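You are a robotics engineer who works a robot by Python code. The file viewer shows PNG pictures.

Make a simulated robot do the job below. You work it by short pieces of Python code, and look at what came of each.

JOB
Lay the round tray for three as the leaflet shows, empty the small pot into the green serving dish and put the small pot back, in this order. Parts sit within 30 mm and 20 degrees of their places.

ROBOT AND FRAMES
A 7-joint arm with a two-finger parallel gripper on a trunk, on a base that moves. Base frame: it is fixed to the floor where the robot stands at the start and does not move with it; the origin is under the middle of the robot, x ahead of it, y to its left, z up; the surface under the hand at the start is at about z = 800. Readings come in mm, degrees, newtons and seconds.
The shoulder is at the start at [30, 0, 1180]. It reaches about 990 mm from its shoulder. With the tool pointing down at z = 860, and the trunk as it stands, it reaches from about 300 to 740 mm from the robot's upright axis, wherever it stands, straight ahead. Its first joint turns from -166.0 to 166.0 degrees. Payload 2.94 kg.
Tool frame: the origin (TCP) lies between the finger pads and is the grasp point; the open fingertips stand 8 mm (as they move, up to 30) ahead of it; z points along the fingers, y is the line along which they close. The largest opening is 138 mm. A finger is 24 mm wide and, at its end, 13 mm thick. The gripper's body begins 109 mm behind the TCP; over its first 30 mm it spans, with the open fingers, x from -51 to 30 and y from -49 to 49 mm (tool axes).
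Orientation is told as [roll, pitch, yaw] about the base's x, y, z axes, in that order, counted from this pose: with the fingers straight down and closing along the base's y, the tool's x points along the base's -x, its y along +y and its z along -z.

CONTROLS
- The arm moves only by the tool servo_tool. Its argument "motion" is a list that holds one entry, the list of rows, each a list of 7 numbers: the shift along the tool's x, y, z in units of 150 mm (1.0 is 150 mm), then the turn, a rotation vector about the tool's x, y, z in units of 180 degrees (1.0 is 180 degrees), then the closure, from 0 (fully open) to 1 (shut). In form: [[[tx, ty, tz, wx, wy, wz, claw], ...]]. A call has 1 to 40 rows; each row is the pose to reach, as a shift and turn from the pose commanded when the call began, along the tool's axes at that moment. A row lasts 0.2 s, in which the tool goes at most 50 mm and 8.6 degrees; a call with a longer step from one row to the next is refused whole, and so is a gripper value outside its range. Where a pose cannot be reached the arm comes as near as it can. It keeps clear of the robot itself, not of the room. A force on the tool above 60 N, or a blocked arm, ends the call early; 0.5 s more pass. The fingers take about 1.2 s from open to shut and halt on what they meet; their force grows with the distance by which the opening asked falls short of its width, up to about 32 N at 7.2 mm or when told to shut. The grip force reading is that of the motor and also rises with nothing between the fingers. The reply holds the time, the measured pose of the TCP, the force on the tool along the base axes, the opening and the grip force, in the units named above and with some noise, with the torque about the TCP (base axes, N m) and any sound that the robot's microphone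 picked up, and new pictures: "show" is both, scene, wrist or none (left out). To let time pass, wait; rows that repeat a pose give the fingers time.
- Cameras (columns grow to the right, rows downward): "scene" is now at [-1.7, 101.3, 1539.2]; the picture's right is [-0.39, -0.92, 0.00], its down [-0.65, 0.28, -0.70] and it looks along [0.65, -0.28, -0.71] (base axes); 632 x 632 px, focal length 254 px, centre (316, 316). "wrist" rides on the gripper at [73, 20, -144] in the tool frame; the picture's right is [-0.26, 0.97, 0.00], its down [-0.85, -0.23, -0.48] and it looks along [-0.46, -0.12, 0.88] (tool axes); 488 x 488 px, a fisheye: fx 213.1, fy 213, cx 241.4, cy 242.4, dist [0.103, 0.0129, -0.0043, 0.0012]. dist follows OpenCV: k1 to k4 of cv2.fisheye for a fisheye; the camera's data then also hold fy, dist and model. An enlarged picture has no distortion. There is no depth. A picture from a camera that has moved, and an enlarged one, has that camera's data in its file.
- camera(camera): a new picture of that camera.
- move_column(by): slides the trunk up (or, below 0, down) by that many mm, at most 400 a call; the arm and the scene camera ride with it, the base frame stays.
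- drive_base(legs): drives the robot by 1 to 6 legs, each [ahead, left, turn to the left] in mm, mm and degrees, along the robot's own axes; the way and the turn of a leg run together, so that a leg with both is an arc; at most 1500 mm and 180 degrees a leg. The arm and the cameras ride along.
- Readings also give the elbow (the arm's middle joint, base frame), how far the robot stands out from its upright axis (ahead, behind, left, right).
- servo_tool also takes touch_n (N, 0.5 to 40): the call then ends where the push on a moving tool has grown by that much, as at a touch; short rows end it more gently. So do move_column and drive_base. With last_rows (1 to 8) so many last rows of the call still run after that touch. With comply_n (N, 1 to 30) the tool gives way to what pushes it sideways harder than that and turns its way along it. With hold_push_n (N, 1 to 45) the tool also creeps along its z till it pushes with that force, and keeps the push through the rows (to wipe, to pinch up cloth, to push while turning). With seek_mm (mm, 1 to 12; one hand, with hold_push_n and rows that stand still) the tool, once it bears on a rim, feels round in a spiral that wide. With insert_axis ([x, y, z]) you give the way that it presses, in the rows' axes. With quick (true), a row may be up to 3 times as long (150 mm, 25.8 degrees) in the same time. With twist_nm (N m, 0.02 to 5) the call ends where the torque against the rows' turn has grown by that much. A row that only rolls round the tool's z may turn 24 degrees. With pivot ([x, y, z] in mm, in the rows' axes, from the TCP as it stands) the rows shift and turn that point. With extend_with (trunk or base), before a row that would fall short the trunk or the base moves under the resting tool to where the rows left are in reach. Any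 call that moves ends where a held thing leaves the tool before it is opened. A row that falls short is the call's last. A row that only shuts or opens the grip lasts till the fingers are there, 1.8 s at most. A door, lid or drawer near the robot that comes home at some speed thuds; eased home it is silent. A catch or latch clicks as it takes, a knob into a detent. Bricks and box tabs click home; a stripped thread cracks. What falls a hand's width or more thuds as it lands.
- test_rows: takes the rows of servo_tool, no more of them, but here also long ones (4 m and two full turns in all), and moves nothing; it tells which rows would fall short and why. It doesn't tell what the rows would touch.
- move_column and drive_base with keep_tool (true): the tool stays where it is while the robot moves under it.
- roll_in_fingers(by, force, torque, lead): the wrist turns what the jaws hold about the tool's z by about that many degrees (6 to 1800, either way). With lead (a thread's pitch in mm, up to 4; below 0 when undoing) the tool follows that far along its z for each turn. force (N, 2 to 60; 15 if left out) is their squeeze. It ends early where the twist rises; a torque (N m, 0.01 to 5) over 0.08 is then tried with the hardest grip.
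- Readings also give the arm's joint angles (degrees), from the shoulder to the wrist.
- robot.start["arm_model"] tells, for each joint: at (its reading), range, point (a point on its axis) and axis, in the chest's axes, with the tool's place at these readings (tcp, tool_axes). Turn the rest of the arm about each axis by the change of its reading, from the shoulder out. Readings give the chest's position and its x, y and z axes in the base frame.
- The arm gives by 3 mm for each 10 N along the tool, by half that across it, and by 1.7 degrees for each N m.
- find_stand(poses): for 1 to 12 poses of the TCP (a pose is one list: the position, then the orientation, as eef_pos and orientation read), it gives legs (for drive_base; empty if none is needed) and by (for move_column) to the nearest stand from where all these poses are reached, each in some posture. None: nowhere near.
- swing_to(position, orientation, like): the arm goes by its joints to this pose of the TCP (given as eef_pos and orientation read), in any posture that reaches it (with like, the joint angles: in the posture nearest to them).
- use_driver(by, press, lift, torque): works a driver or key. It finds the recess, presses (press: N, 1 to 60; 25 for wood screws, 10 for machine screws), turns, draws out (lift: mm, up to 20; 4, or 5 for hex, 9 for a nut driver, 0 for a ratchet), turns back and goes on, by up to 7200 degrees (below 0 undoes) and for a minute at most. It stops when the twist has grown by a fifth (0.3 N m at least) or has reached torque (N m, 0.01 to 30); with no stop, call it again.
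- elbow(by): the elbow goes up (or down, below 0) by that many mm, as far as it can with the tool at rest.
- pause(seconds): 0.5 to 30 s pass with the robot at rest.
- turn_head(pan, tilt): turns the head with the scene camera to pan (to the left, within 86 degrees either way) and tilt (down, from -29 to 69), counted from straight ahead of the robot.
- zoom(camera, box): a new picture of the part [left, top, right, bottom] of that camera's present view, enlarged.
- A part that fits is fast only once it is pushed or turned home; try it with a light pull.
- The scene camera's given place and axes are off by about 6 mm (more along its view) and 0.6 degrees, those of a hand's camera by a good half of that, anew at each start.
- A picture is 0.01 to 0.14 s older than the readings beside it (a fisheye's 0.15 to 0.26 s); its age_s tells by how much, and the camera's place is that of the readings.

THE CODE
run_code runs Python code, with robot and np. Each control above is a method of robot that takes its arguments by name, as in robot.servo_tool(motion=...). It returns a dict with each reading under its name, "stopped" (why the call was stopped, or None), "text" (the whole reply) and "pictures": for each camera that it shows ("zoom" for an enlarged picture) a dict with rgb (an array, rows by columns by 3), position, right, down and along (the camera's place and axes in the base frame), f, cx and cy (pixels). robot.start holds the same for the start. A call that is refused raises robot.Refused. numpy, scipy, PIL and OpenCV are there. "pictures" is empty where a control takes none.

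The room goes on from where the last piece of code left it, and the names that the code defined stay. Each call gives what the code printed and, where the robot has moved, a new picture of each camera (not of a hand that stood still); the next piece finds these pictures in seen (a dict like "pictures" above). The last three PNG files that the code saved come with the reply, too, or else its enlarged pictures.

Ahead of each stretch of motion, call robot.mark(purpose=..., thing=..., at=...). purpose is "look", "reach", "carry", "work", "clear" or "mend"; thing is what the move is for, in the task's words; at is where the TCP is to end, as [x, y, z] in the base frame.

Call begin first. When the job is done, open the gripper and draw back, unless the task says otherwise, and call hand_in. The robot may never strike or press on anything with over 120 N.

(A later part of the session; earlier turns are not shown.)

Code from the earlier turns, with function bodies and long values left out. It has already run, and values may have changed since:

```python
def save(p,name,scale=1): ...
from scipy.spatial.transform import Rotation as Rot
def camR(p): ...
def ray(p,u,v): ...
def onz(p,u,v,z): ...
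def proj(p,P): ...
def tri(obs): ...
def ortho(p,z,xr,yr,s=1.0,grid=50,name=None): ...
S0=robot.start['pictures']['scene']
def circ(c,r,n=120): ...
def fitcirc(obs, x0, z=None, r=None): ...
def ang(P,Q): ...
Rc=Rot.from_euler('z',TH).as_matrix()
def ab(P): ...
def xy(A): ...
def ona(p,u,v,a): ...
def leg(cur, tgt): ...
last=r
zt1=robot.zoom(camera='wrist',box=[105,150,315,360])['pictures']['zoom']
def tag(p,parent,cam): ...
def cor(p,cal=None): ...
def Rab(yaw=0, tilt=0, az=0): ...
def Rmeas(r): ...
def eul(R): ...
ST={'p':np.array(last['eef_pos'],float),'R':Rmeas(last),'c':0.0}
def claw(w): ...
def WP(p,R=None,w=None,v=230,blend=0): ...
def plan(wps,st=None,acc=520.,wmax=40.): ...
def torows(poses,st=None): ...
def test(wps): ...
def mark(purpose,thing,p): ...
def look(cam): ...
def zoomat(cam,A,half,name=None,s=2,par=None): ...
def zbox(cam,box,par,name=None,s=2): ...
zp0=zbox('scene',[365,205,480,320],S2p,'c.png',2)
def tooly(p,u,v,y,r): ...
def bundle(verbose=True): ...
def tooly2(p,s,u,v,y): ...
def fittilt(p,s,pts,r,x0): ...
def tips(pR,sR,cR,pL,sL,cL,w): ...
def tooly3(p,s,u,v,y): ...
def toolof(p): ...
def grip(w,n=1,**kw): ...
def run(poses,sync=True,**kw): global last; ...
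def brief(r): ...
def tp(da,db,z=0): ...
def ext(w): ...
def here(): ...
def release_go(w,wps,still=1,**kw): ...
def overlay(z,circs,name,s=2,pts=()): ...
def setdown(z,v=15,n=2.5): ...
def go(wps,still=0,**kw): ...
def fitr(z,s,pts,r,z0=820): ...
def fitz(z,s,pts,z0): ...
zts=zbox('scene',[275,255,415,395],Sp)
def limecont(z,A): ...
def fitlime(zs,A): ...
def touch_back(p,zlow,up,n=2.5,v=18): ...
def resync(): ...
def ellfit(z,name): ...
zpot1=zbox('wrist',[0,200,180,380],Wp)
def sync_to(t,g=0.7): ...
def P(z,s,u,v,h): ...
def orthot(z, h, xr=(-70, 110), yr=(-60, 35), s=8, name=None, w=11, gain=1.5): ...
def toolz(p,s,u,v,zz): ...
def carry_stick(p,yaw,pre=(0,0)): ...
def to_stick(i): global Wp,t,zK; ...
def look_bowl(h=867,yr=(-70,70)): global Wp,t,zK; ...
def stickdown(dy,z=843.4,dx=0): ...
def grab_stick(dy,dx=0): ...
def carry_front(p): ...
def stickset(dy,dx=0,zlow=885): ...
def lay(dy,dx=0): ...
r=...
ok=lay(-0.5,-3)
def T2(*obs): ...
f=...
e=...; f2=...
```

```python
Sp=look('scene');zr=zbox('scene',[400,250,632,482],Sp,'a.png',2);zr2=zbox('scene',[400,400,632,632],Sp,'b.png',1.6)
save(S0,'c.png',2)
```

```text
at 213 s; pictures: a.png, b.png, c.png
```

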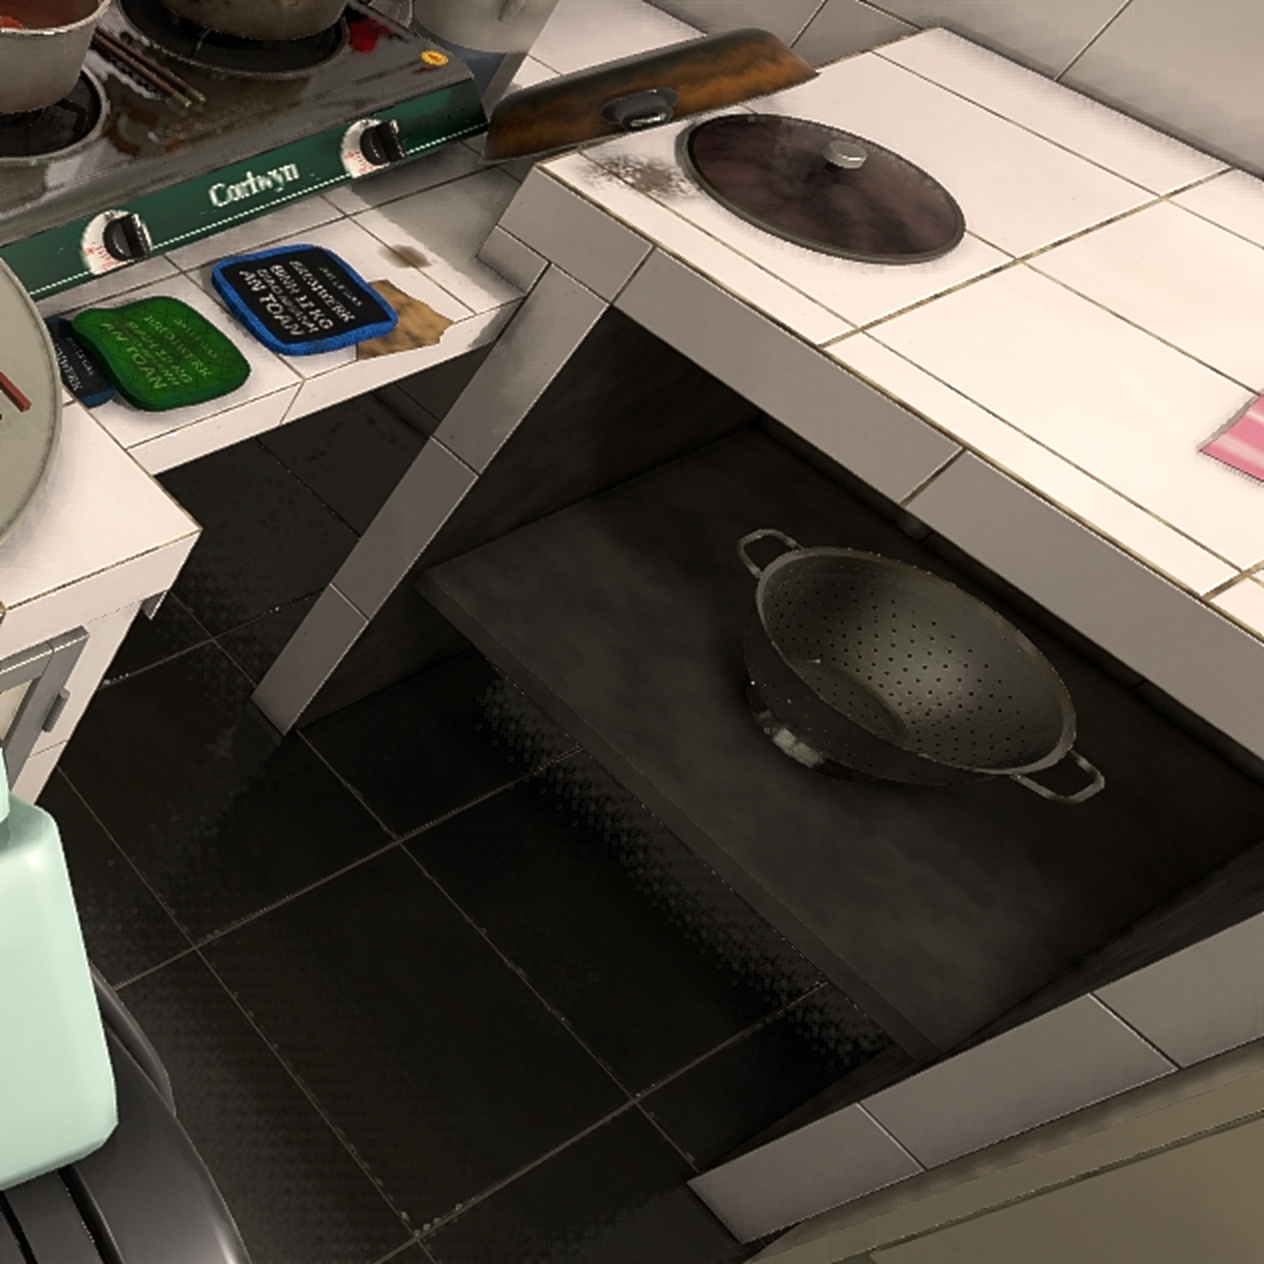

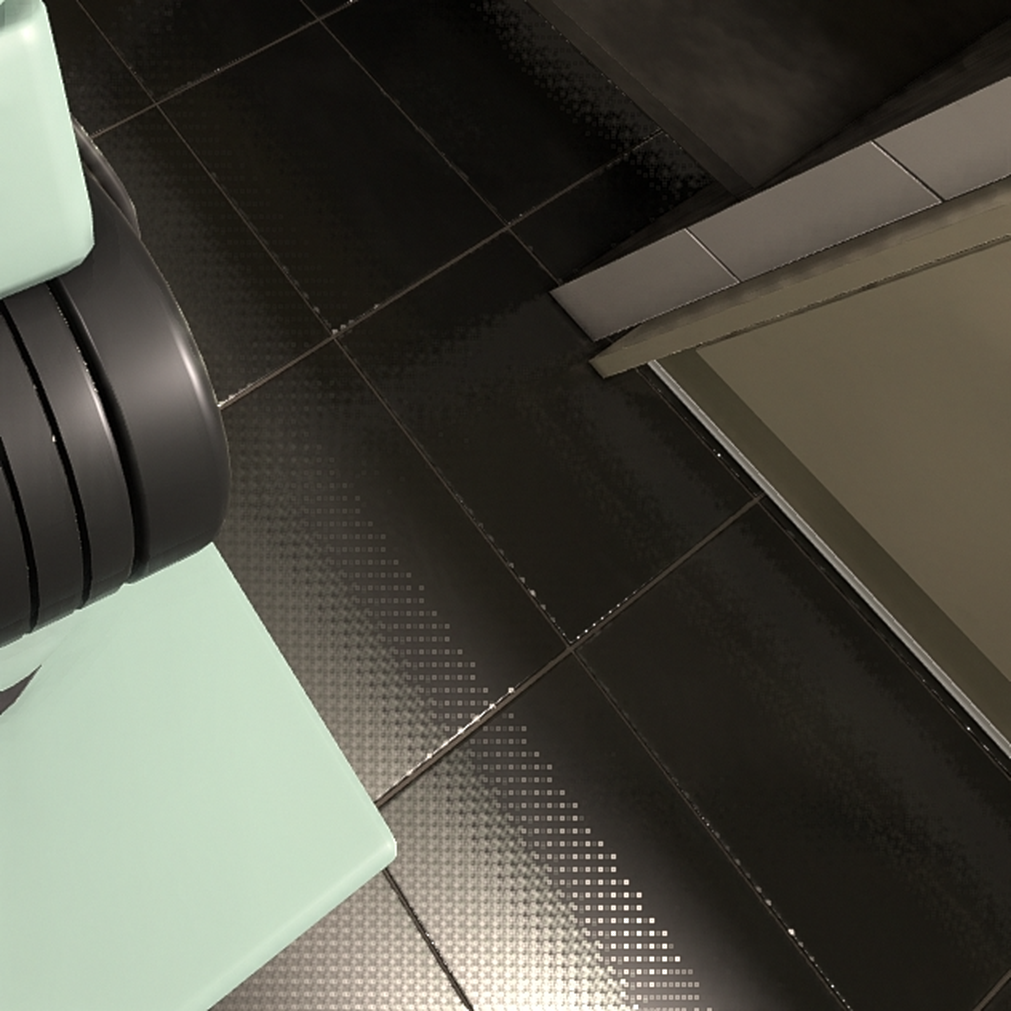

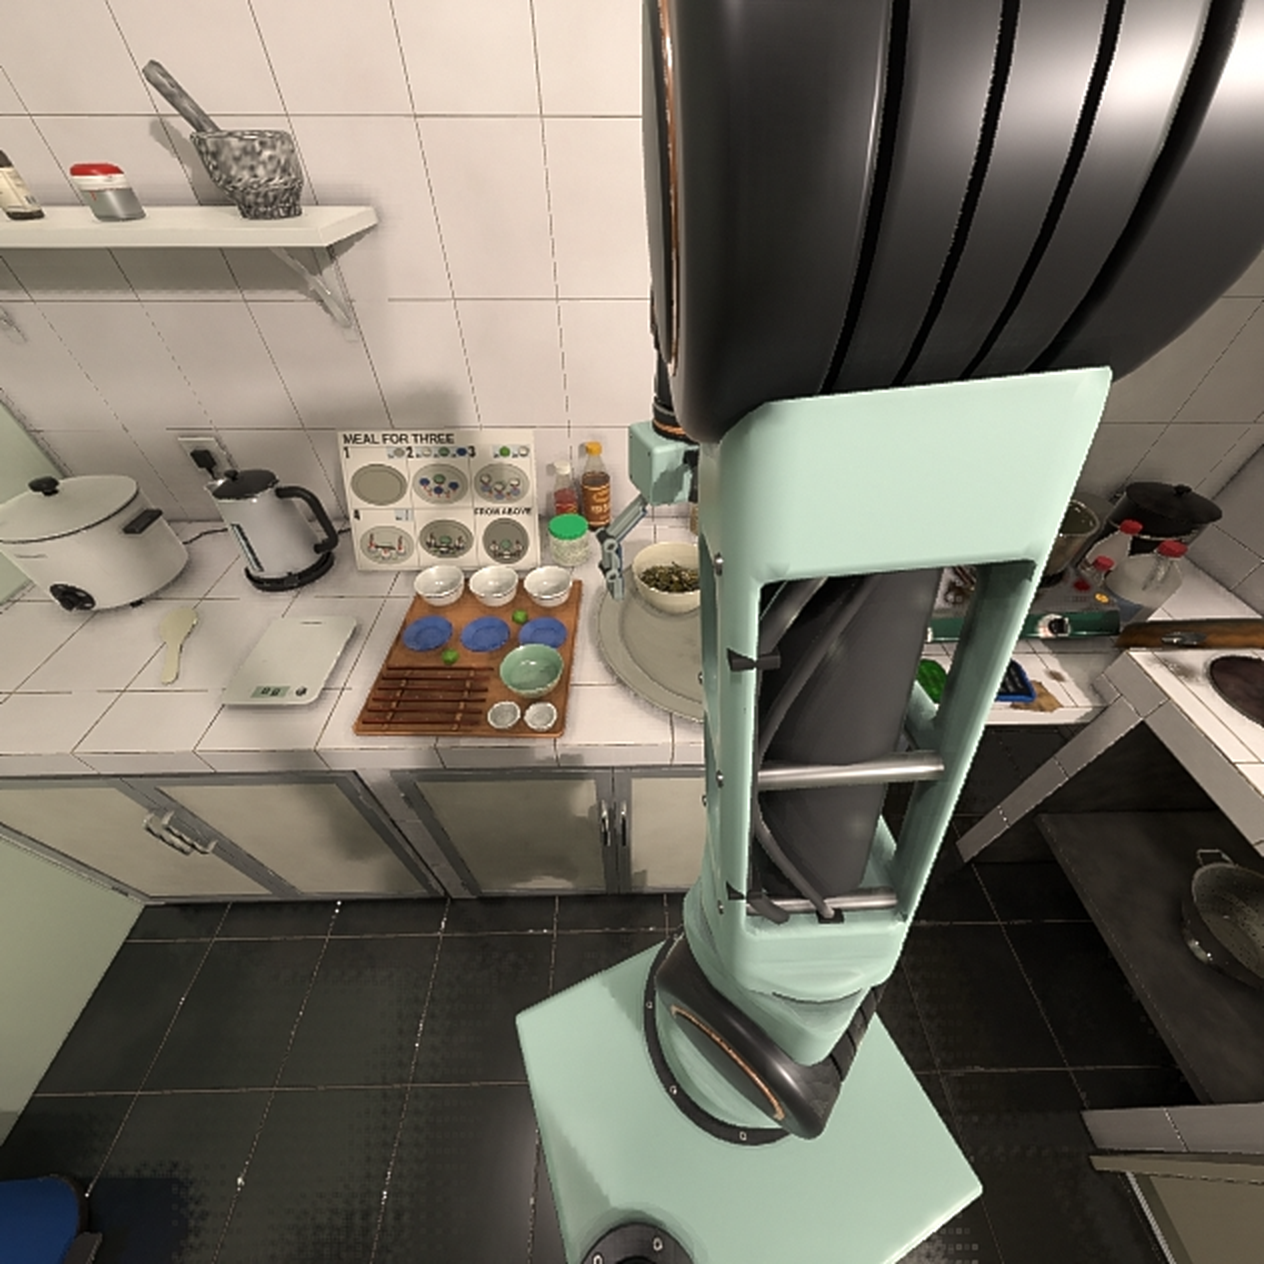

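```python
print('leg foot',P(zr,2,284,735,0),P(zr,2,251,699,0),P(zr,2,689,1182,0))
print('side counter corner',T2((zr,2,538,165),(S0,2,1129,650)),P(zr,2,538,165,800),P(zr,2,1206,597,800))
print('counter corner',P(zr,2,202,529,801))
print('platform',T2((zr,2,302,381),(zr,2,302,381),(S0,2,1040,711)) )
for z in (650,680,700): print(z,P(zr,2,302,381,z),P(zr,2,140,447,z))
print('knob',T2((zr,2,380,140),(S0,2,1058,626)))
print('chest',P(S0,2,517,1018,1060),P(S0,2,980,1190,1060),[onz(cor(S0),u/2,v/2,1040).round() for u,v in ((517,1018),(980,1190))])
print(last['chest position'],last['chest axes'],ab(last['chest position']),last['elbow'],last['joint angles'])
AM=robot.start['arm_model'];Q0=np.array(AM['at']);APT=np.array(AM['point']);AAX=np.array(AM['axis']);AAX/=np.linalg.norm(AAX,axis=1)[:,None];RNG=np.array(AM['range'])
def fk(q):
    R=np.eye(3);t=np.zeros(3);pts=[];axs=[]
    for i in range(7):
        pts.append(R@APT[i]+t);axs.append(R@AAX[i]);Ri=Rot.from_rotvec(AAX[i]*np.radians(q[i]-Q0[i])).as_matrix()
        t=t+R@(APT[i]-Ri@APT[i]);R=R@Ri
    return R@np.array(AM['tcp'])+t,R@np.array(AM['tool_axes']).T,np.array(pts),np.array(axs)
p,R,pts,axs=fk(last['joint angles']);Rch=np.array(last['chest axes']).T
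print(Rch@p+last['chest position'],last['eef_pos'],eul(Rch@R),last['orientation'])
```

```text
leg foot [ 516.9 -894.8    0. ] [ 572. -894.    0.] [ -17.  -897.9    0. ]
side counter corner (array([ 629.7, -897.9,  797.6]), array([1.4, 1.4])) [ 626.5 -891.8  800. ] [ 130.7 -895.3  800. ]
counter corner [ 430.  -340.4  801. ]
platform (array([  853.8, -1149.2,   229.5]), array([19.9, 19.9, 39.7]))
650 [ 595.3 -668.1  650. ] [ 590.7 -483.1  650. ]
680 [ 578.  -635.7  680. ] [ 573.5 -456.9  680. ]
700 [ 566.5 -614.1  700. ] [ 562.1 -439.5  700. ]
knob (array([ 735. , -841. ,  765.7]), array([2.1, 2.1]))
chest [  26.9  183.  1060. ] [ -65.7 -124.  1060. ] [array([  98.,  161., 1040.]), array([-112.,  -98., 1040.])]
[144.7, 144.4, 1179.9] [[0.9233, -0.384, 0.0], [0.384, 0.9233, 0.0], [0.0, 0.0, 1.0]] [  79.08437681  188.50758962 1179.9       ] [419.1, -5.0, 1406.0] [4.9, 45.9, -13.3, 95.3, 14.9, 40.7, -26.8]
[ 593.52893659 -185.3432459   889.9137703 ] [593.4, -185.2, 890.1] [  0.17674591   0.10682517 -21.46306456] [0.2, 0.2, -21.5]
at 213 s; pictures: none, as the robot has not moved
```

```python
POT=dict(c=np.array([942.,-540,890]),R=90.,Rb=84.,H=87.,haz=106.6)
GC=np.array([667.7,-101.5,848.5])
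def Rz(d): return Rot.from_euler('z',d,degrees=True).as_matrix()
def potpts(lipaz):
    # pot frame: x toward the lip, z up, origin rim centre
    t=np.linspace(0,2*np.pi,72,endpoint=False);out=[]
    for z,r in [(0,90),(-6,90)]+[(z,84) for z in np.linspace(-12,-87,7)]: out+=list(np.c_[r*np.cos(t),r*np.sin(t),np.full_like(t,z)])
    for r in (0,30,60): out+=list(np.c_[r*np.cos(t),r*np.sin(t),np.full_like(t,-87)])
    for sg in (0,180):
        for u in np.linspace(-1,1,11):
            for dz in (-12,-25): out.append(Rz(POT['haz']+sg-lipaz)@[80+38*np.sqrt(1-u**4),43*u,dz])
    return np.array(out)
CYL=[(798,-5.5,88,886),(809.6,-182.5,83,866),(667.7,-101.5,56,849),(634.3,-240.3,50,862),(549.2,-105.2,50,862),(624.5,39.3,50,862),(703.5,-102,262,824)]
SEG=[((523,-252,865),(721,-249,865)),((523,-228,865),(721,-225,865)),((564,-6,865),(566,-203,865)),((537,-6,865),(540,-203,865)),((511,25,865),(708,28,865)),((513,52,865),(710,55,865)),((805,-200,858),(765,-297,902))]
def clear(Pn):
    d=np.full(len(Pn),1e9)
    for a,b,r,z in CYL:
        h=np.maximum(np.hypot(Pn[:,0]-a,Pn[:,1]-b)-r,0);v=Pn[:,2]-z;d=np.minimum(d,np.where(h>0,np.hypot(h,np.maximum(v,0)),v))
    for A,B in SEG:
        A=np.array(A,float);B=np.array(B,float);u=np.clip((Pn-A)@(B-A)/np.sum((B-A)**2),0,1);d=np.minimum(d,np.linalg.norm(Pn-A-u[:,None]*(B-A),axis=1)-4)
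    return d
def potpose(d,th,lip):
    R=Rz(d)@Rot.from_euler('y',th,degrees=True).as_matrix();return np.array(lip)-R@[90,0,0],R
PP=potpts(15)
for d in range(0,360,20):
    row=[]
    for th in (45,70,80,90,100,110,125):
        for z in range(852,990,2):
            c,R=potpose(d,th,np.r_[GC[:2]-(Rz(d)@[22,0,0])[:2],z])
            if clear(PP@R.T+c).min()>8: break
        row.append(z)
    print(d,row)
```

```text
0 [928, 902, 886, 870, 858, 858, 858]
20 [930, 902, 888, 872, 858, 858, 858]
40 [928, 898, 884, 868, 858, 858, 858]
60 [926, 896, 880, 866, 858, 858, 858]
80 [926, 896, 880, 866, 858, 858, 858]
100 [926, 894, 878, 864, 858, 858, 858]
120 [930, 898, 884, 868, 858, 858, 866]
140 [932, 900, 884, 870, 864, 864, 864]
160 [942, 904, 890, 876, 866, 858, 858]
180 [950, 918, 904, 888, 876, 866, 858]
200 [952, 920, 904, 890, 878, 868, 858]
220 [952, 920, 904, 890, 880, 868, 858]
240 [952, 920, 904, 890, 878, 868, 858]
260 [948, 916, 902, 886, 872, 864, 858]
280 [934, 896, 880, 868, 864, 860, 858]
300 [924, 896, 880, 866, 862, 864, 866]
320 [928, 898, 882, 868, 858, 858, 862]
340 [930, 902, 888, 872, 858, 858, 858]
at 213 s; pictures: none, as the robot has not moved
```

```python
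def ik(q,pt,Rt,it=40,ns=0.15):
    q=np.array(q,float);mid=RNG.mean(1);half=(RNG[:,1]-RNG[:,0])/2
    for k in range(it):
        p,R,pts,axs=fk(q);e=np.r_[(pt-p)/300,Rot.from_matrix(Rt@R.T).as_rotvec()]
        J=np.vstack([np.cross(axs,p-pts).T/300,axs.T]);Ji=J.T@np.linalg.inv(J@J.T+1e-4*np.eye(6))
        u=(q-mid)/half;g=-ns*u**5
        dq=Ji@e+(np.eye(7)-Ji@J)@g*(k<it-3);m=np.abs(dq).max()
        if m>0.3: dq*=0.3/m
        q=np.clip(q+np.degrees(dq),RNG[:,0],RNG[:,1])
        if m<2e-3 and k>2: break
    p,R,pts,axs=fk(q);return q,np.linalg.norm(pt-p)+300*np.linalg.norm(Rot.from_matrix(Rt@R.T).as_rotvec()),pts
def gripT(phi,side,ins=17):
    # tool in the pot frame (x toward the lip); side=+1: tool y along +x
    z=np.array([0,np.sin(np.radians(phi)),-np.cos(np.radians(phi))]);y=np.array([side,0,0.]);x=np.cross(y,z)
    return np.array([-86,0,0])+ins*z,np.c_[x,y,z]
def lipz(th): return float(np.interp(th,[0,45,70,90,100,110,130],[1010,950,920,892,880,872,872]))
def sim(stand,hd,dz,g,d,phi,side,verbose=False):
    Rb=Rz(hd);o=np.array([stand[0],stand[1],1180+dz]);pg,Rg=gripT(phi,side);l0=g-180
    poses=[(POT['c'],Rz(l0)),(POT['c']+[0,0,120],Rz(l0))]
    cE,_=potpose(d,0,np.r_[GC[:2]-(Rz(d)@[22,0,0])[:2],1010])
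    for u in np.linspace(0,1,6)[1:]: poses.append(((POT['c']+[0,0,120])*(1-u)+cE*u,Rz(l0+(d-l0)*u)))
    for th in (20,45,70,90,110,130): poses.append(potpose(d,th,np.r_[GC[:2]-(Rz(d)@[22,0,0])[:2],lipz(th)]))
    best=None
    for q7 in (-100,100):
        q=np.array([0,55,0,80,0,45,q7],float);mm=1e9;cl=1e9;err=0;log=[]
        for i,(c,R) in enumerate(poses):
            pt=c+R@pg;Rt=R@Rg;q,e,pts=ik(q,Rb.T@(pt-o),Rb.T@Rt,it=40 if i==0 else 14);err=max(err,e)
            m=np.minimum(q-RNG[:,0],RNG[:,1]-q);m[3]-=20;mm=min(mm,m.min());W=pts@Rb.T+o
            hp=np.array([pt+Rt@v for v in ([0,0,-120],[0,0,-160],[0,0,-210],[0,0,-272])]+[W[5]*(1-u)+W[3]*u for u in (.3,.6,1)])
            c1=min((clear(hp)-58).min(),(clear(np.array([pt+Rt@[73,20,-144]]))-30).min());cl=min(cl,c1);log.append((q.round(),round(e,1),round(c1),W[3].round(),W[5].round()))
            if err>15: break
        sc=mm if err<3 else -err
        if best is None or sc>best[0]: best=(round(sc,1),round(cl),log)
    if verbose:
        for l in best[2]: print(l)
    return best[:2]
import time;t0=time.time();res=[]
for d in (-90,-60,90,120,150,180):
    for phi in (0,25,-25):
        for side in (1,-1):
            for dz in (0,-120):
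                s=sim((215,-565),0,dz,195,d,phi,side);res.append((s,d,phi,side,dz))
    if time.time()-t0>100: break
for x in sorted(res,key=lambda x:-x[0][0])[:24]: print(x)
print(time.time()-t0)
```

```text
((np.float64(23.3), 13), 150, -25, 1, -120)
((np.float64(22.8), 13), 150, -25, 1, 0)
((np.float64(16.4), -16), -60, 25, -1, -120)
((np.float64(12.2), -16), -60, 25, -1, 0)
((np.float64(10.7), -21), 120, -25, 1, -120)
((np.float64(-5.6), 11), 180, -25, 1, 0)
((np.float64(-14.7), -21), 120, -25, -1, -120)
((np.float64(-15.4), 165), 150, 0, 1, -120)
((np.float64(-20.3), 144), -60, -25, 1, -120)
((np.float64(-21.8), -8), 150, 0, 1, 0)
((np.float64(-22.8), 153), 120, 25, -1, -120)
((np.float64(-22.9), 231), 180, 25, 1, 0)
((np.float64(-23.3), 231), 180, 25, -1, 0)
((np.float64(-23.8), 150), -90, 0, -1, -120)
((np.float64(-24.0), 168), 90, 0, 1, -120)
((np.float64(-26.7), 143), -90, 25, -1, 0)
((np.float64(-27.0), 147), 150, -25, -1, 0)
((np.float64(-28.2), 192), 150, 25, 1, 0)
((np.float64(-28.9), 192), 150, 25, -1, 0)
((np.float64(-30.3), 153), -60, 0, -1, -120)
((np.float64(-31.6), 144), -60, -25, -1, 0)
((np.float64(-33.0), 147), 180, -25, 1, -120)
((np.float64(-36.6), 147), -90, -25, -1, 0)
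((np.float64(-39.6), 185), 180, 0, 1, -120)
8.778462648391724
at 213 s; pictures: none, as the robot has not moved
```

```python
def fk(q):
    R=np.eye(3);t=np.zeros(3);pts=np.empty((7,3));axs=np.empty((7,3))
    for i in range(7):
        pts[i]=R@APT[i]+t;axs[i]=R@AAX[i];a=np.radians(q[i]-Q0[i]);Ri=np.eye(3)+np.sin(a)*KK[i]+(1-np.cos(a))*KK2[i]
        t=t+R@(APT[i]-Ri@APT[i]);R=R@Ri
    return R@TCP0+t,R@TAX,pts,axs
KK=[np.array([[0,-a[2],a[1]],[a[2],0,-a[0]],[-a[1],a[0],0]]) for a in AAX];KK2=[k@k for k in KK];TCP0=np.array(AM['tcp']);TAX=np.array(AM['tool_axes']).T
def gripT(psi,phi,side,ins=15):
    er=Rz(psi)@[1,0,0.];et=np.sign(psi)*(Rz(psi)@[0,1,0.])  # tangent pointing away from the lip
    z=-np.sin(np.radians(phi))*et-np.cos(np.radians(phi))*np.array([0,0,1.]);y=side*er;x=np.cross(y,z)
    return 85*er+np.array([0,0,-ins*np.cos(np.radians(phi))]),np.c_[x,y,z]
def clear2(Pn):
    d=clear(Pn);oc=(Pn[:,0]>370)&(Pn[:,1]>-400);return np.where(oc,np.minimum(d,Pn[:,2]-800),d)
def sim(stand,dz,g,psi,d,phi,side,thmax=135,verbose=False):
    hd=20;Rb=Rz(hd);o=np.array([stand[0],stand[1],1180+dz]);pg,Rg=gripT(psi,phi,side);l0=g-psi;l0=d+((l0-d+180)%360-180)
    poses=[(POT['c'],Rz(l0)),(POT['c']+[0,0,120],Rz(l0))]
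    lp=GC[:2]-(Rz(d)@[22,0,0])[:2];cE,_=potpose(d,0,np.r_[lp,1010])
    for u in np.linspace(0,1,6)[1:]: poses.append(((POT['c']+[0,0,120])*(1-u)+cE*u,Rz(l0+(d-l0)*u)))
    for th in (15,30,45,60,75,90,105,120,thmax): poses.append(potpose(d,th,np.r_[lp,lipz(th)]))
    best=None
    for q7 in (-100,100):
        q=np.array([20,55,0,80,0,45,q7],float);mm=1e9;cl=1e9;err=0;log=[];trav=0
        for i,(c,R) in enumerate(poses):
            pt=c+R@pg;Rt=R@Rg;qn,e,pts=ik(q,Rb.T@(pt-o),Rb.T@Rt,it=30 if i==0 else 9,ns=0.15);err=max(err,e)
            if i: trav=max(trav,np.abs(qn-q).max())
            q=qn;m=np.minimum(q-RNG[:,0],RNG[:,1]-q);m[3]=min(q[3]-15,147-q[3]+10);mm=min(mm,m.min());W=pts@Rb.T+o
            hp=np.array([pt+Rt@v for v in ([0,0,-120],[0,0,-160],[0,0,-210],[0,0,-272])]+[W[5]*(1-u)+W[3]*u for u in (.3,.6,1)])
            c1=min((clear2(hp)-58).min(),(clear2(np.array([pt+Rt@[73,20,-144]]))-30).min());cl=min(cl,c1);log.append((q.round(),round(e,1),round(c1),W[3].round(),W[5].round()))
            if err>8: break
        sc=mm if err<4 else -err
        if best is None or sc>best[0]: best=(round(float(sc),1),round(cl),round(trav),round(d-l0),log)
    if verbose:
        for l in best[4]: print(l)
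    return best[:4]
t0=time.time();res=[]
for g,psi in ((195,135),(195,-135),(160,-90),(160,-130),(160,135),(235,90),(235,135),(235,-140),(175,-160),(215,160)):
    for phi in (20,35):
        for d in range(-180,180,30):
            for side in (1,-1):
                res.append((sim((215,-565),0,g,psi,d,phi,side),g,psi,d,phi,side))
    if time.time()-t0>110: print('cut',g,psi);break
for x in sorted([x for x in res if x[0][1]>5],key=lambda x:-x[0][0])[:30]: print(x)
print(time.time()-t0)
```

```text
((19.7, 27, 31, 135), 235, -140, 150, 35, -1)
((19.0, 23, 48, 180), 195, -135, 150, 35, -1)
((17.6, 29, 46, 175), 175, -160, 150, 35, -1)
((-8.3, 162, 23, 65), 160, 135, 90, 35, 1)
((-8.6, 158, 55, -175), 160, 135, -150, 20, 1)
((-8.8, 140, 15, -20), 160, -130, -90, 35, 1)
((-9.3, 169, 46, -85), 215, 160, -30, 20, -1)
((-9.8, 164, 23, -45), 235, -140, -30, 20, -1)
((-10.1, 161, 23, 30), 195, 135, 90, 35, 1)
((-10.2, 161, 46, -90), 195, 135, -30, 20, -1)
((-11.6, 227, 26, 165), 235, -140, -180, 20, 1)
((-11.7, 155, 47, 125), 160, 135, 150, 20, 1)
((-11.7, 155, 47, 125), 160, 135, 150, 20, -1)
((-12.6, 239, 13, -165), 235, -140, -150, 20, 1)
((-12.6, 239, 13, -135), 235, -140, -120, 20, 1)
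((-12.6, 239, 13, -105), 235, -140, -90, 20, 1)
((-12.6, 239, 13, -75), 235, -140, -60, 20, 1)
((-12.6, 239, 13, -45), 235, -140, -30, 20, 1)
((-12.6, 239, 13, -15), 235, -140, 0, 20, 1)
((-12.6, 239, 13, 15), 235, -140, 30, 20, 1)
((-12.6, 239, 13, 45), 235, -140, 60, 20, 1)
((-12.6, 239, 13, 75), 235, -140, 90, 20, 1)
((-12.6, 239, 13, 105), 235, -140, 120, 20, 1)
((-12.6, 239, 13, 135), 235, -140, 150, 20, 1)
((-13.4, 158, 17, 90), 195, 135, 150, 20, -1)
((-13.8, 120, 52, -90), 195, -135, -120, 35, -1)
((-13.9, 162, 17, -70), 160, -90, -180, 20, 1)
((-14.0, 140, 71, -175), 160, 135, -150, 35, -1)
((-14.1, 158, 17, 90), 195, 135, 150, 20, 1)
((-14.3, 149, 39, -85), 160, 135, -60, 20, -1)
41.57909917831421
at 213 s; pictures: none, as the robot has not moved
```

```python
for a in ((195,135,-30,20,-1),(195,135,-60,35,-1),(195,135,-60,35,1),(195,-135,150,35,-1)):
    print(a,sim((215,-565),0,*a,verbose=True))
```

```text
(array([37., 66., 17., 60.,  3., 64., 65.]), np.float64(0.0), 254, array([ 573., -645., 1297.]), array([ 884., -652., 1131.]))
(array([37., 56., 18., 59.,  4., 74., 68.]), np.float64(0.0), 321, array([ 548., -639., 1355.]), array([ 884., -652., 1251.]))
(array([30., 38., 18., 93., 11., 49., 90.]), np.float64(0.0), 213, array([ 489., -589., 1443.]), array([ 778., -530., 1251.]))
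(array([ 11.,  29.,  14., 109.,  17.,  31., 118.]), np.float64(0.0), 161, array([ 441., -517., 1480.]), array([ 681., -399., 1251.]))
(array([-25.,  27.,  -7., 110.,  17.,  24., 154.]), np.float64(0.0), 182, array([ 383., -419., 1485.]), array([ 595., -262., 1251.]))
(array([-71.,  44., -48.,  98.,  41.,  36., 172.]), np.float64(10.2), 182, array([ 263., -289., 1425.]), array([ 521., -124., 1251.]))
(195, 135, -30, 20, -1) (-10.2, 161, 46, -90)
(array([42., 76., 23., 46.,  8., 77., 59.]), np.float64(0.0), 272, array([ 578., -678., 1238.]), array([ 900., -713., 1100.]))
(array([43., 65., 24., 48., 10., 85., 64.]), np.float64(0.0), 338, array([ 561., -675., 1305.]), array([ 900., -713., 1220.]))
(array([43., 42., 29., 96., 24., 43., 81.]), np.float64(0.0), 210, array([ 492., -641., 1428.]), array([ 767., -574., 1220.]))
(array([ 24.,  31.,  29., 115.,  40.,  11., 103.]), np.float64(0.0), 146, array([ 455., -554., 1473.]), array([ 653., -410., 1220.]))
(array([-50.,  34., -32., 111.,  65.,   9., 134.]), np.float64(0.0), 173, array([ 336., -346., 1461.]), array([ 567., -232., 1220.]))
(array([-84.,  81., -86.,  85.,  73.,  53., 172.]), np.float64(111.9), 171, array([ 192., -201., 1234.]), array([ 510.,  -52., 1220.]))
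(195, 135, -60, 35, -1) (-111.9, 146, 75, -120)
(array([  43.,   76.,   25.,   46.,    6.,   77., -120.]), np.float64(0.0), 272, array([ 577., -681., 1236.]), array([ 900., -713., 1101.]))
(array([  44.,   65.,   28.,   48.,    7.,   85., -115.]), np.float64(0.0), 338, array([ 560., -680., 1302.]), array([ 900., -713., 1221.]))
(array([ 46.,  43.,  33.,  96.,  19.,  43., -96.]), np.float64(0.0), 210, array([ 492., -653., 1424.]), array([ 768., -574., 1221.]))
(array([ 27.,  32.,  31., 115.,  33.,  11., -71.]), np.float64(0.0), 146, array([ 458., -561., 1471.]), array([ 654., -410., 1221.]))
(array([-47.,  33., -27., 111.,  55.,   7., -38.]), np.float64(0.0), 173, array([ 345., -356., 1464.]), array([ 567., -232., 1221.]))
(array([-81.,  67., -69.,  85.,  51.,  40.,  22.]), np.float64(0.0), 171, array([ 212., -218., 1307.]), array([ 510.,  -52., 1221.]))
(array([-57.,  85., -78.,  14.,  43.,  85.,  79.]), np.float64(2.5), 173, array([ 355., -212., 1203.]), array([ 482.,  116., 1220.]))
(array([-68.,  75., -72.,  46.,  49.,  67.,  67.]), np.float64(0.0), 198, array([ 287., -205., 1262.]), array([ 515.,   63., 1261.]))
(array([-69.,  65., -64.,  63.,  58.,  57.,  55.]), np.float64(0.0), 217, array([ 281., -223., 1320.]), array([ 553.,   -4., 1282.]))
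(array([-64.,  55., -55.,  76.,  69.,  50.,  40.]), np.float64(0.0), 220, array([ 304., -254., 1371.]), array([ 596.,  -77., 1283.]))
(array([-53.,  48., -44.,  85.,  83.,  49.,  22.]), np.float64(0.0), 211, array([ 348., -291., 1404.]), array([ 639., -153., 1263.]))
(array([-40.,  46., -34.,  90.,  96.,  57.,   6.]), np.float64(0.0), 192, array([ 401., -322., 1408.]), array([ 681., -225., 1219.]))
(array([-26.,  51., -25.,  91., 104.,  69.,  -3.]), np.float64(0.0), 163, array([ 460., -348., 1383.]), array([ 718., -290., 1152.]))
(array([-13.,  59., -15.,  88., 107.,  81.,  -7.]), np.float64(0.0), 100, array([ 520., -383., 1337.]), array([ 749., -342., 1073.]))
(array([ -1.,  69.,  -4.,  81., 106.,  89.,  -7.]), np.float64(0.0), 34, array([ 568., -430., 1276.]), array([ 769., -378.,  992.]))
(array([  8.,  82.,   7.,  69., 101.,  95.,  -4.]), np.float64(0.0), -23, array([ 596., -476., 1196.]), array([ 780., -396.,  907.]))
(195, 135, -60, 35, 1) (-0.7, -23, 73, -120)
(array([ -8.,  62., -24.,  77., -20.,  46., 106.]), np.float64(0.0), 120, array([ 543., -408., 1319.]), array([ 819., -411., 1101.]))
(array([ -9.,  50., -25.,  78., -20.,  55.,  99.]), np.float64(0.0), 191, array([ 509., -422., 1386.]), array([ 819., -411., 1221.]))
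(array([-12.,  38., -23., 101., -33.,  26.,  82.]), np.float64(0.0), 180, array([ 460., -436., 1444.]), array([ 732., -432., 1221.]))
(array([  6.,  33.,  -4., 107., -43.,   9.,  55.]), np.float64(0.0), 196, array([ 460., -501., 1464.]), array([ 711., -464., 1221.]))
(array([ 41.,  46.,  43.,  98., -49.,  18.,  14.]), np.float64(0.0), 175, array([ 508., -632., 1414.]), array([ 751., -467., 1221.]))
(array([ 41.,  69.,  68.,  77., -47.,  43., -30.]), np.float64(0.0), 154, array([ 574., -646., 1295.]), array([ 824., -410., 1221.]))
(array([ 14.,  83.,  76.,  34., -42.,  75., -70.]), np.float64(0.0), 165, array([ 595., -482., 1219.]), array([ 887., -286., 1221.]))
(array([ 18.,  73.,  70.,  53., -48.,  63., -61.]), np.float64(0.0), 193, array([ 589., -508., 1276.]), array([ 832., -254., 1261.]))
(array([ 16.,  62.,  62.,  67., -57.,  55., -50.]), np.float64(0.0), 210, array([ 567., -502., 1332.]), array([ 766., -216., 1283.]))
(array([  9.,  53.,  52.,  77., -68.,  50., -35.]), np.float64(0.0), 213, array([ 533., -472., 1379.]), array([ 692., -174., 1283.]))
(array([ -2.,  47.,  41.,  84., -81.,  51., -19.]), np.float64(0.0), 208, array([ 494., -427., 1406.]), array([ 617., -130., 1263.]))
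(array([-16.,  47.,  32.,  88., -93.,  59.,  -6.]), np.float64(0.0), 193, array([ 461., -374., 1405.]), array([ 544.,  -88., 1219.]))
(array([ -29.,   52.,   23.,   88., -101.,   71.,    2.]), np.float64(0.0), 170, array([ 430., -316., 1377.]), array([ 479.,  -51., 1152.]))
(array([ -42.,   61.,   14.,   84., -103.,   82.,    5.]), np.float64(0.0), 119, array([ 391., -260., 1328.]), array([ 427.,  -20., 1073.]))
(array([ -53.,   71.,    3.,   75., -102.,   90.,    4.]), np.float64(0.0), 74, array([ 343., -218., 1264.]), array([391.,   0., 992.]))
(array([-62.,  84.,  -8.,  63., -98.,  95.,  -0.]), np.float64(0.0), 23, array([ 300., -198., 1181.]), array([373.,  11., 907.]))
(195, -135, 150, 35, -1) (19.0, 23, 48, 180)
at 213 s; pictures: none, as the robot has not moved
```

```python
def pourpath(g,psi,d,thmax=130):
    l0=g-psi;l0=d+((l0-d+200)%360-200)
    poses=[(POT['c'],Rz(l0)),(POT['c']+[0,0,125],Rz(l0))]
    lp=GC[:2]-(Rz(d)@[22,0,0])[:2];lp0=GC[:2]-(Rz(d)@[90,0,0])[:2];cE,_=potpose(d,15,np.r_[lp0,1000])
    for u in np.linspace(0,1,7)[1:]: poses.append(((POT['c']+[0,0,125])*(1-u)+cE*u,Rz(l0+(d-l0)*u)@Rot.from_euler('y',15*u*u,degrees=True).as_matrix()))
    for th in (30,45,60,75,90,105,118,thmax):
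        u=min(1,(th-15)/45);poses.append(potpose(d,th,np.r_[lp0*(1-u)+lp*u,lipz(th)]))
    return poses,d-l0
def sim(stand,dz,g,psi,d,phi,side,thmax=130,verbose=False,hd=20):
    Rb=Rz(hd);o=np.array([stand[0],stand[1],1180+dz]);pg,Rg=gripT(psi,phi,side);poses,yaw=pourpath(g,psi,d,thmax);best=None
    for q7 in (-100,100):
        q=np.array([20,55,0,80,0,45,q7],float);mm=1e9;cl=1e9;err=0;log=[];trav=0
        for i,(c,R) in enumerate(poses):
            pt=c+R@pg;Rt=R@Rg;qn,e,pts=ik(q,Rb.T@(pt-o),Rb.T@Rt,it=30 if i==0 else 12,ns=0.15);err=max(err,e)
            if i: trav=max(trav,np.abs(qn-q).max())
            q=qn;m=np.minimum(q-RNG[:,0],RNG[:,1]-q);m[3]=min(q[3]-15,147-q[3]+10);mm=min(mm,m.min());W=pts@Rb.T+o
            hp=np.array([pt+Rt@v for v in ([0,0,-135],[0,0,-160],[0,0,-210],[0,0,-272])]+[W[5]*(1-u)+W[3]*u for u in (.3,.6,1)])
            c1=min((clear2(hp)-58).min(),(clear2(np.array([pt+Rt@[73,20,-144]]))-30).min());cl=min(cl,c1);log.append((q.round().astype(int).tolist(),round(float(e),1),round(c1),W[3].round().tolist(),W[5].round().tolist()))
            if err>8: break
        sc=mm if err<4 else -err
        if best is None or sc>best[0]: best=(round(float(sc),1),round(cl),round(trav),round(yaw),log)
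    if verbose:
        for l in best[4]: print(l)
    return best[:4]
t0=time.time();res=[]
for g,psi in ((200,-179.9),(230,-179.9),(200,-160),(230,-160),(200,-140),(230,-140),(240,-120)):
    for phi in (10,20,30):
        for d in (130,150,170,190):
            for side in (1,-1):
                for dz in (0,-120):
                    res.append((sim((215,-565),dz,g,psi,d,phi,side),g,psi,d,phi,side,dz))
for x in sorted([x for x in res if x[0][1]>5 and x[0][0]>5],key=lambda x:(x[4],-x[0][0]))[:60]: print(x)
print(time.time()-t0)
```

```text
((22.8, 13, 24, 150), 200, -160, 150, 20, -1, -120)
((22.8, 13, 24, 120), 230, -160, 150, 20, -1, -120)
((20.9, 13, 23, 150), 200, -160, 150, 20, -1, 0)
((20.4, 13, 22, 120), 230, -160, 150, 20, -1, 0)
((11.7, 6, 30, 170), 200, -140, 150, 20, -1, 0)
((11.7, 6, 30, 140), 230, -140, 150, 20, -1, 0)
((27.7, 37, 28, 150), 200, -160, 150, 30, -1, 0)
((27.4, 37, 28, 150), 200, -160, 150, 30, -1, -120)
((26.2, 15, 20, 100), 230, -160, 130, 30, -1, -120)
((26.1, 15, 20, 130), 200, -160, 130, 30, -1, -120)
((25.7, 37, 28, 120), 230, -160, 150, 30, -1, 0)
((25.7, 37, 22, 120), 230, -160, 150, 30, -1, -120)
((21.5, 31, 32, 170), 200, -140, 150, 30, -1, 0)
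((21.5, 31, 26, 140), 230, -140, 150, 30, -1, 0)
((20.4, 15, 26, 150), 200, -140, 130, 30, -1, -120)
((20.4, 15, 20, 120), 230, -140, 130, 30, -1, -120)
((16.8, 15, 22, 130), 200, -160, 130, 30, -1, 0)
((16.1, 15, 20, 100), 230, -160, 130, 30, -1, 0)
42.465091705322266
at 213 s; pictures: none, as the robot has not moved
```

```python
GP=dict(g=225,psi=-165,d=150,phi=25,side=-1)
print(sim((215,-565),0,225,-165,150,25,-1,verbose=True,hd=0))
pg,Rg=gripT(GP['psi'],GP['phi'],GP['side']);poses,yaw=pourpath(GP['g'],GP['psi'],GP['d'],135)
shift=np.r_[ab(last['chest position'])[:2]-[215,-565],0]
tp_=[(xy(c+R@pg+shift),Rc@R@Rg,0.9) for c,R in poses]
seq=[(ST['p']+[0,0,60],ST['R'],0.9),tp_[1],tp_[0]]+tp_[1:]
print(robot.test_rows(motion=[torows(seq)])['text'])
print(ab(tp_[1][0]),eul(tp_[1][1]))
```

```text
([-8, 53, -5, 87, -34, 28, 79], 0.0, 180, [550.0, -523.0, 1370.0], [801.0, -519.0, 1123.0])
([-5, 40, 0, 87, -30, 40, 71], 0.0, 251, [503.0, -544.0, 1433.0], [801.0, -519.0, 1248.0])
([-1, 38, 7, 91, -32, 33, 55], 0.0, 243, [493.0, -557.0, 1443.0], [783.0, -509.0, 1250.0])
([4, 39, 16, 91, -33, 32, 37], 0.0, 237, [495.0, -572.0, 1441.0], [782.0, -492.0, 1254.0])
([7, 42, 26, 87, -34, 34, 19], 0.0, 228, [508.0, -581.0, 1428.0], [793.0, -461.0, 1259.0])
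([6, 47, 34, 80, -36, 38, 2], 0.0, 212, [527.0, -576.0, 1406.0], [806.0, -416.0, 1265.0])
([2, 52, 41, 72, -38, 43, -15], 0.0, 204, [547.0, -556.0, 1379.0], [817.0, -358.0, 1271.0])
([-4, 58, 46, 63, -41, 48, -32], 0.0, 205, [561.0, -520.0, 1350.0], [818.0, -291.0, 1277.0])
([-13, 46, 33, 79, -55, 37, -12], 0.0, 202, [514.0, -482.0, 1407.0], [732.0, -241.0, 1273.0])
([-31, 39, 18, 90, -74, 36, 13], 0.0, 216, [456.0, -426.0, 1439.0], [643.0, -190.0, 1258.0])
([-47, 39, 9, 95, -89, 48, 32], 0.0, 222, [412.0, -377.0, 1440.0], [555.0, -139.0, 1223.0])
([-59, 44, 4, 96, -97, 62, 40], 0.0, 201, [384.0, -328.0, 1416.0], [493.0, -103.0, 1168.0])
([-70, 53, -3, 94, -98, 74, 44], 0.0, 152, [350.0, -274.0, 1368.0], [441.0, -73.0, 1094.0])
([-81, 66, -11, 87, -96, 84, 44], 0.0, 100, [305.0, -229.0, 1298.0], [402.0, -51.0, 1011.0])
([-89, 78, -20, 78, -91, 89, 40], 0.0, 61, [262.0, -207.0, 1226.0], [382.0, -39.0, 941.0])
([-94, 90, -29, 69, -86, 93, 35], 0.0, 19, [235.0, -205.0, 1152.0], [375.0, -35.0, 877.0])
(22.1, 19, 25, 120)
every row is in reach
[ 745.98030041  153.40351322 1001.40538319] [  0.  -25.  -67.3]
at 213 s; pictures: scene, wrist
```

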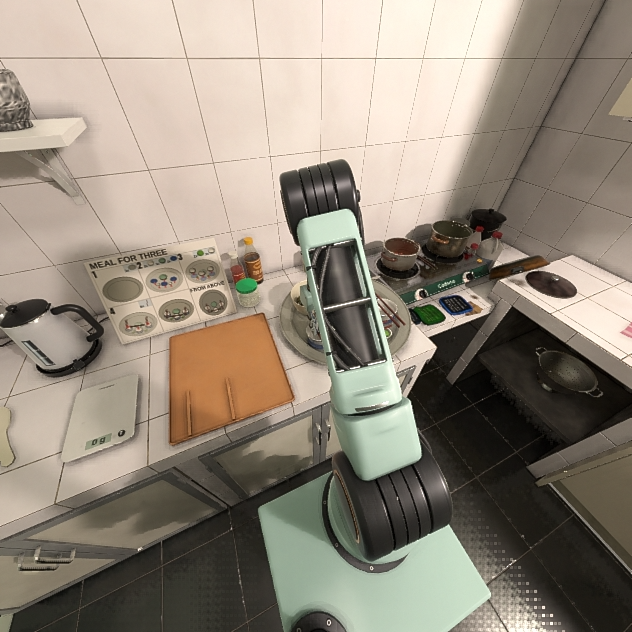

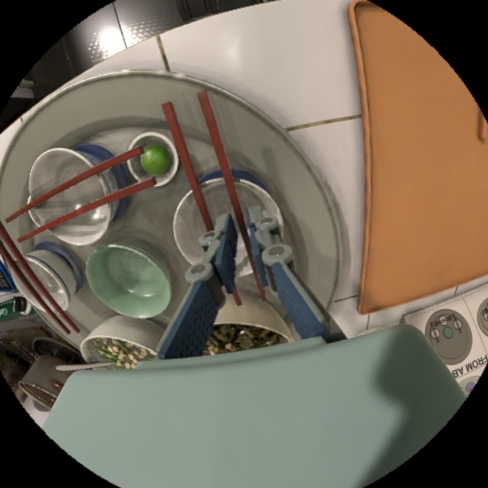

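```python
STAND=np.array([212.,-562,0]);HD=20
print(sim(STAND[:2],0,225,-165,150,25,-1,hd=HD))
cur=ab(last['chest position']);cur[2]=0;hd0=np.degrees(np.arctan2(last['chest axes'][0][1],last['chest axes'][0][0]))+22.3
c,R=poses[1];hov=c+R@pg+[0,0,10];Rh=R@Rg
Rrel=Rz(hd0-HD);p_now=cur+Rrel@(hov-STAND);R_now=Rc@Rrel@Rh
print(p_now,eul(R_now),hd0)
h=here()
wps=[WP([h[0],h[1],h[2]+12],v=45),WP([h[0],h[1],965],v=170,blend=50),WP(p_now,R_now,w=40)]
test(wps)
mark('clear','chopstick',p_now)
r=go(wps)
b0=xy(cur);b1=xy([105,-410,0]);b2=xy(STAND)
legs=[leg([b0[0],b0[1],hd0-22.3],[b1[0],b1[1],-22.3]),leg([b1[0],b1[1],-22.3],[b2[0],b2[1],HD-22.3])];print(legs)
Wp=look('wrist');save(Wp,'a.png',2)
```

```text
(23.8, 19, 27, 120)
[ 694.23502301  -79.45164529 1011.40538319] [ -0.         -25.         -87.58240118] -0.2824011755816578
14 every row is in reach
t 216.7 ab [ 692.5  -81.7 1009.6] ori [  0.  -25.  -65.4] F [0.0, -0.4, -1.3] T [0.0, -0.01, 0.0] w 39.9 g 0.0 q [-10, 47, -42, 86, 18, 38, 36] stop None
   dev [-1.7 -2.3 -1.8] [ 0.   0.  -0.1]
[[27.3905418995737, -598.4425111164218, 0.2824011755816578], [79.38231376976806, -169.12848464879193, 20.0]]
at 217 s; pictures: scene, wrist, a.png
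```

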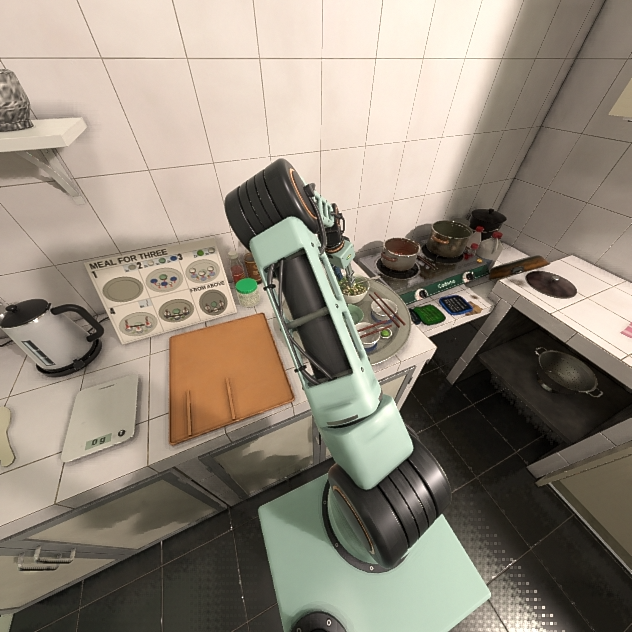

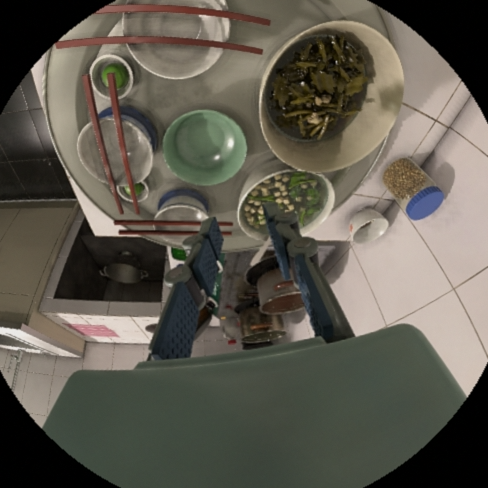

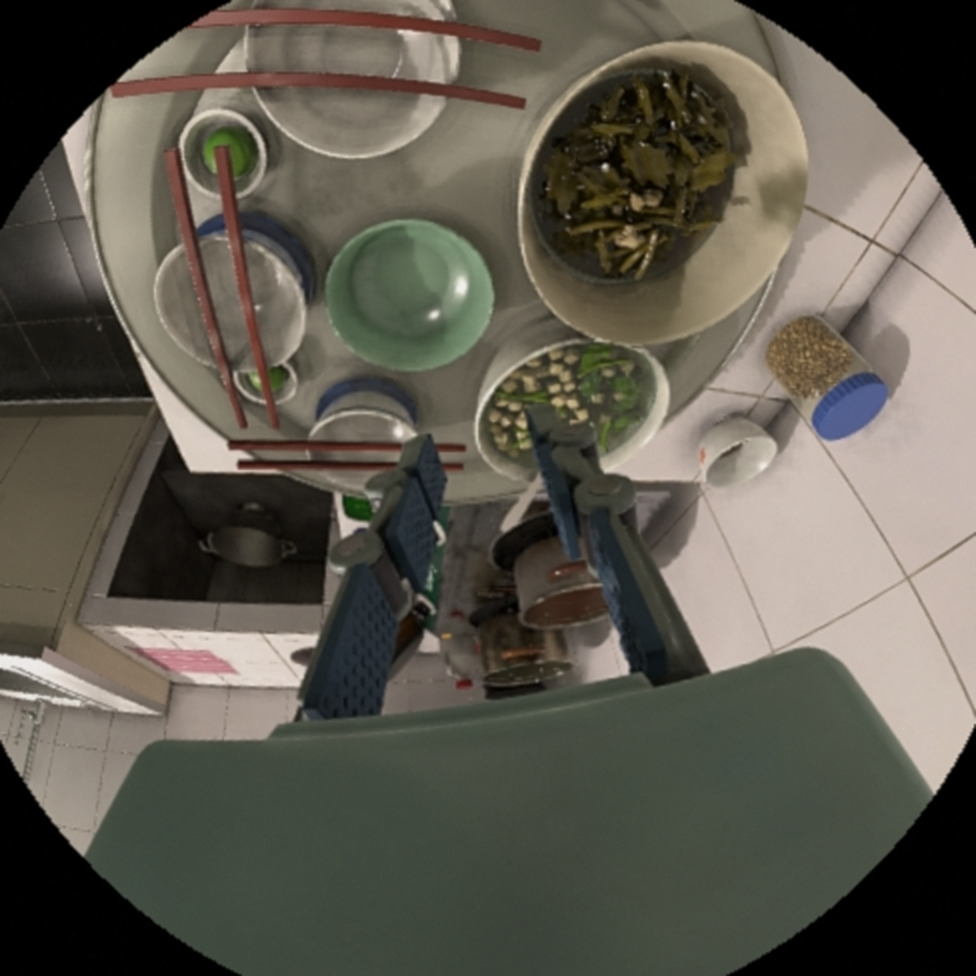

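```python
zfin0=zbox('wrist',[40,0,300,260],Wp)
mark('reach','small pot',hov)
r=robot.drive_base(legs=legs);last=r;brief(r);print(ab(r['chest position']),r['robot x, y, heading'],r['stands out'])
ST['p']=np.array(r['eef_pos'],float);ST['R']=Rmeas(r)
```

```text
t 224.1 ab [ 875.4 -599.6 1008.9] ori [ -0.1 -25.  -45.5] F [0.2, 0.3, -0.3] T [0.0, -0.01, -0.02] w 39.9 g 0.0 q [-10, 47, -42, 86, 18, 38, 36] stop None
[ 207.48629237 -552.81309543 1179.        ] [-18.8, -592.9, -2.9] [654.0, 283.0, 283.0, 301.0]
at 224 s; pictures: scene, wrist, 334_zoom.png
```

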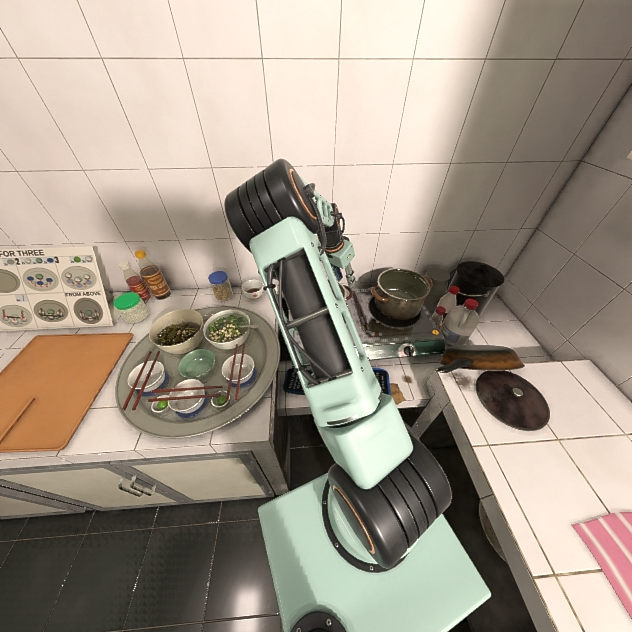

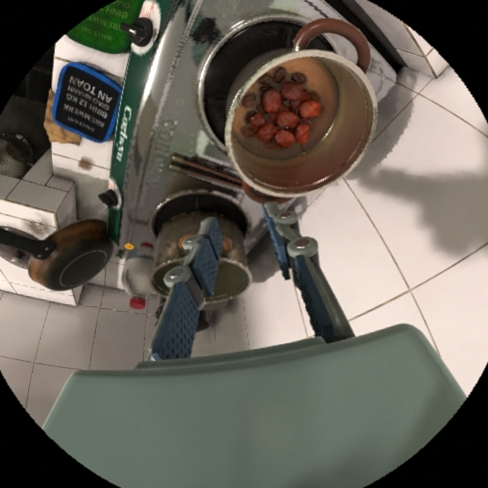

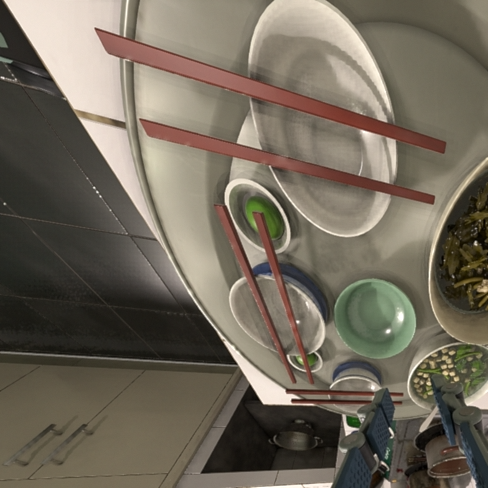

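```python
Wp=look('wrist');Sp=look('scene');Wpot=Wp
zp2=zbox('wrist',[195,10,395,210],Wp,'a.png',2.6)
zp3=zbox('wrist',[225,45,335,155],Wp,'b.png',2.2)
zts3=zbox('scene',[110,285,285,460],Sp,'c.png',2)
```

```text
at 224 s; pictures: a.png, b.png, c.png
```

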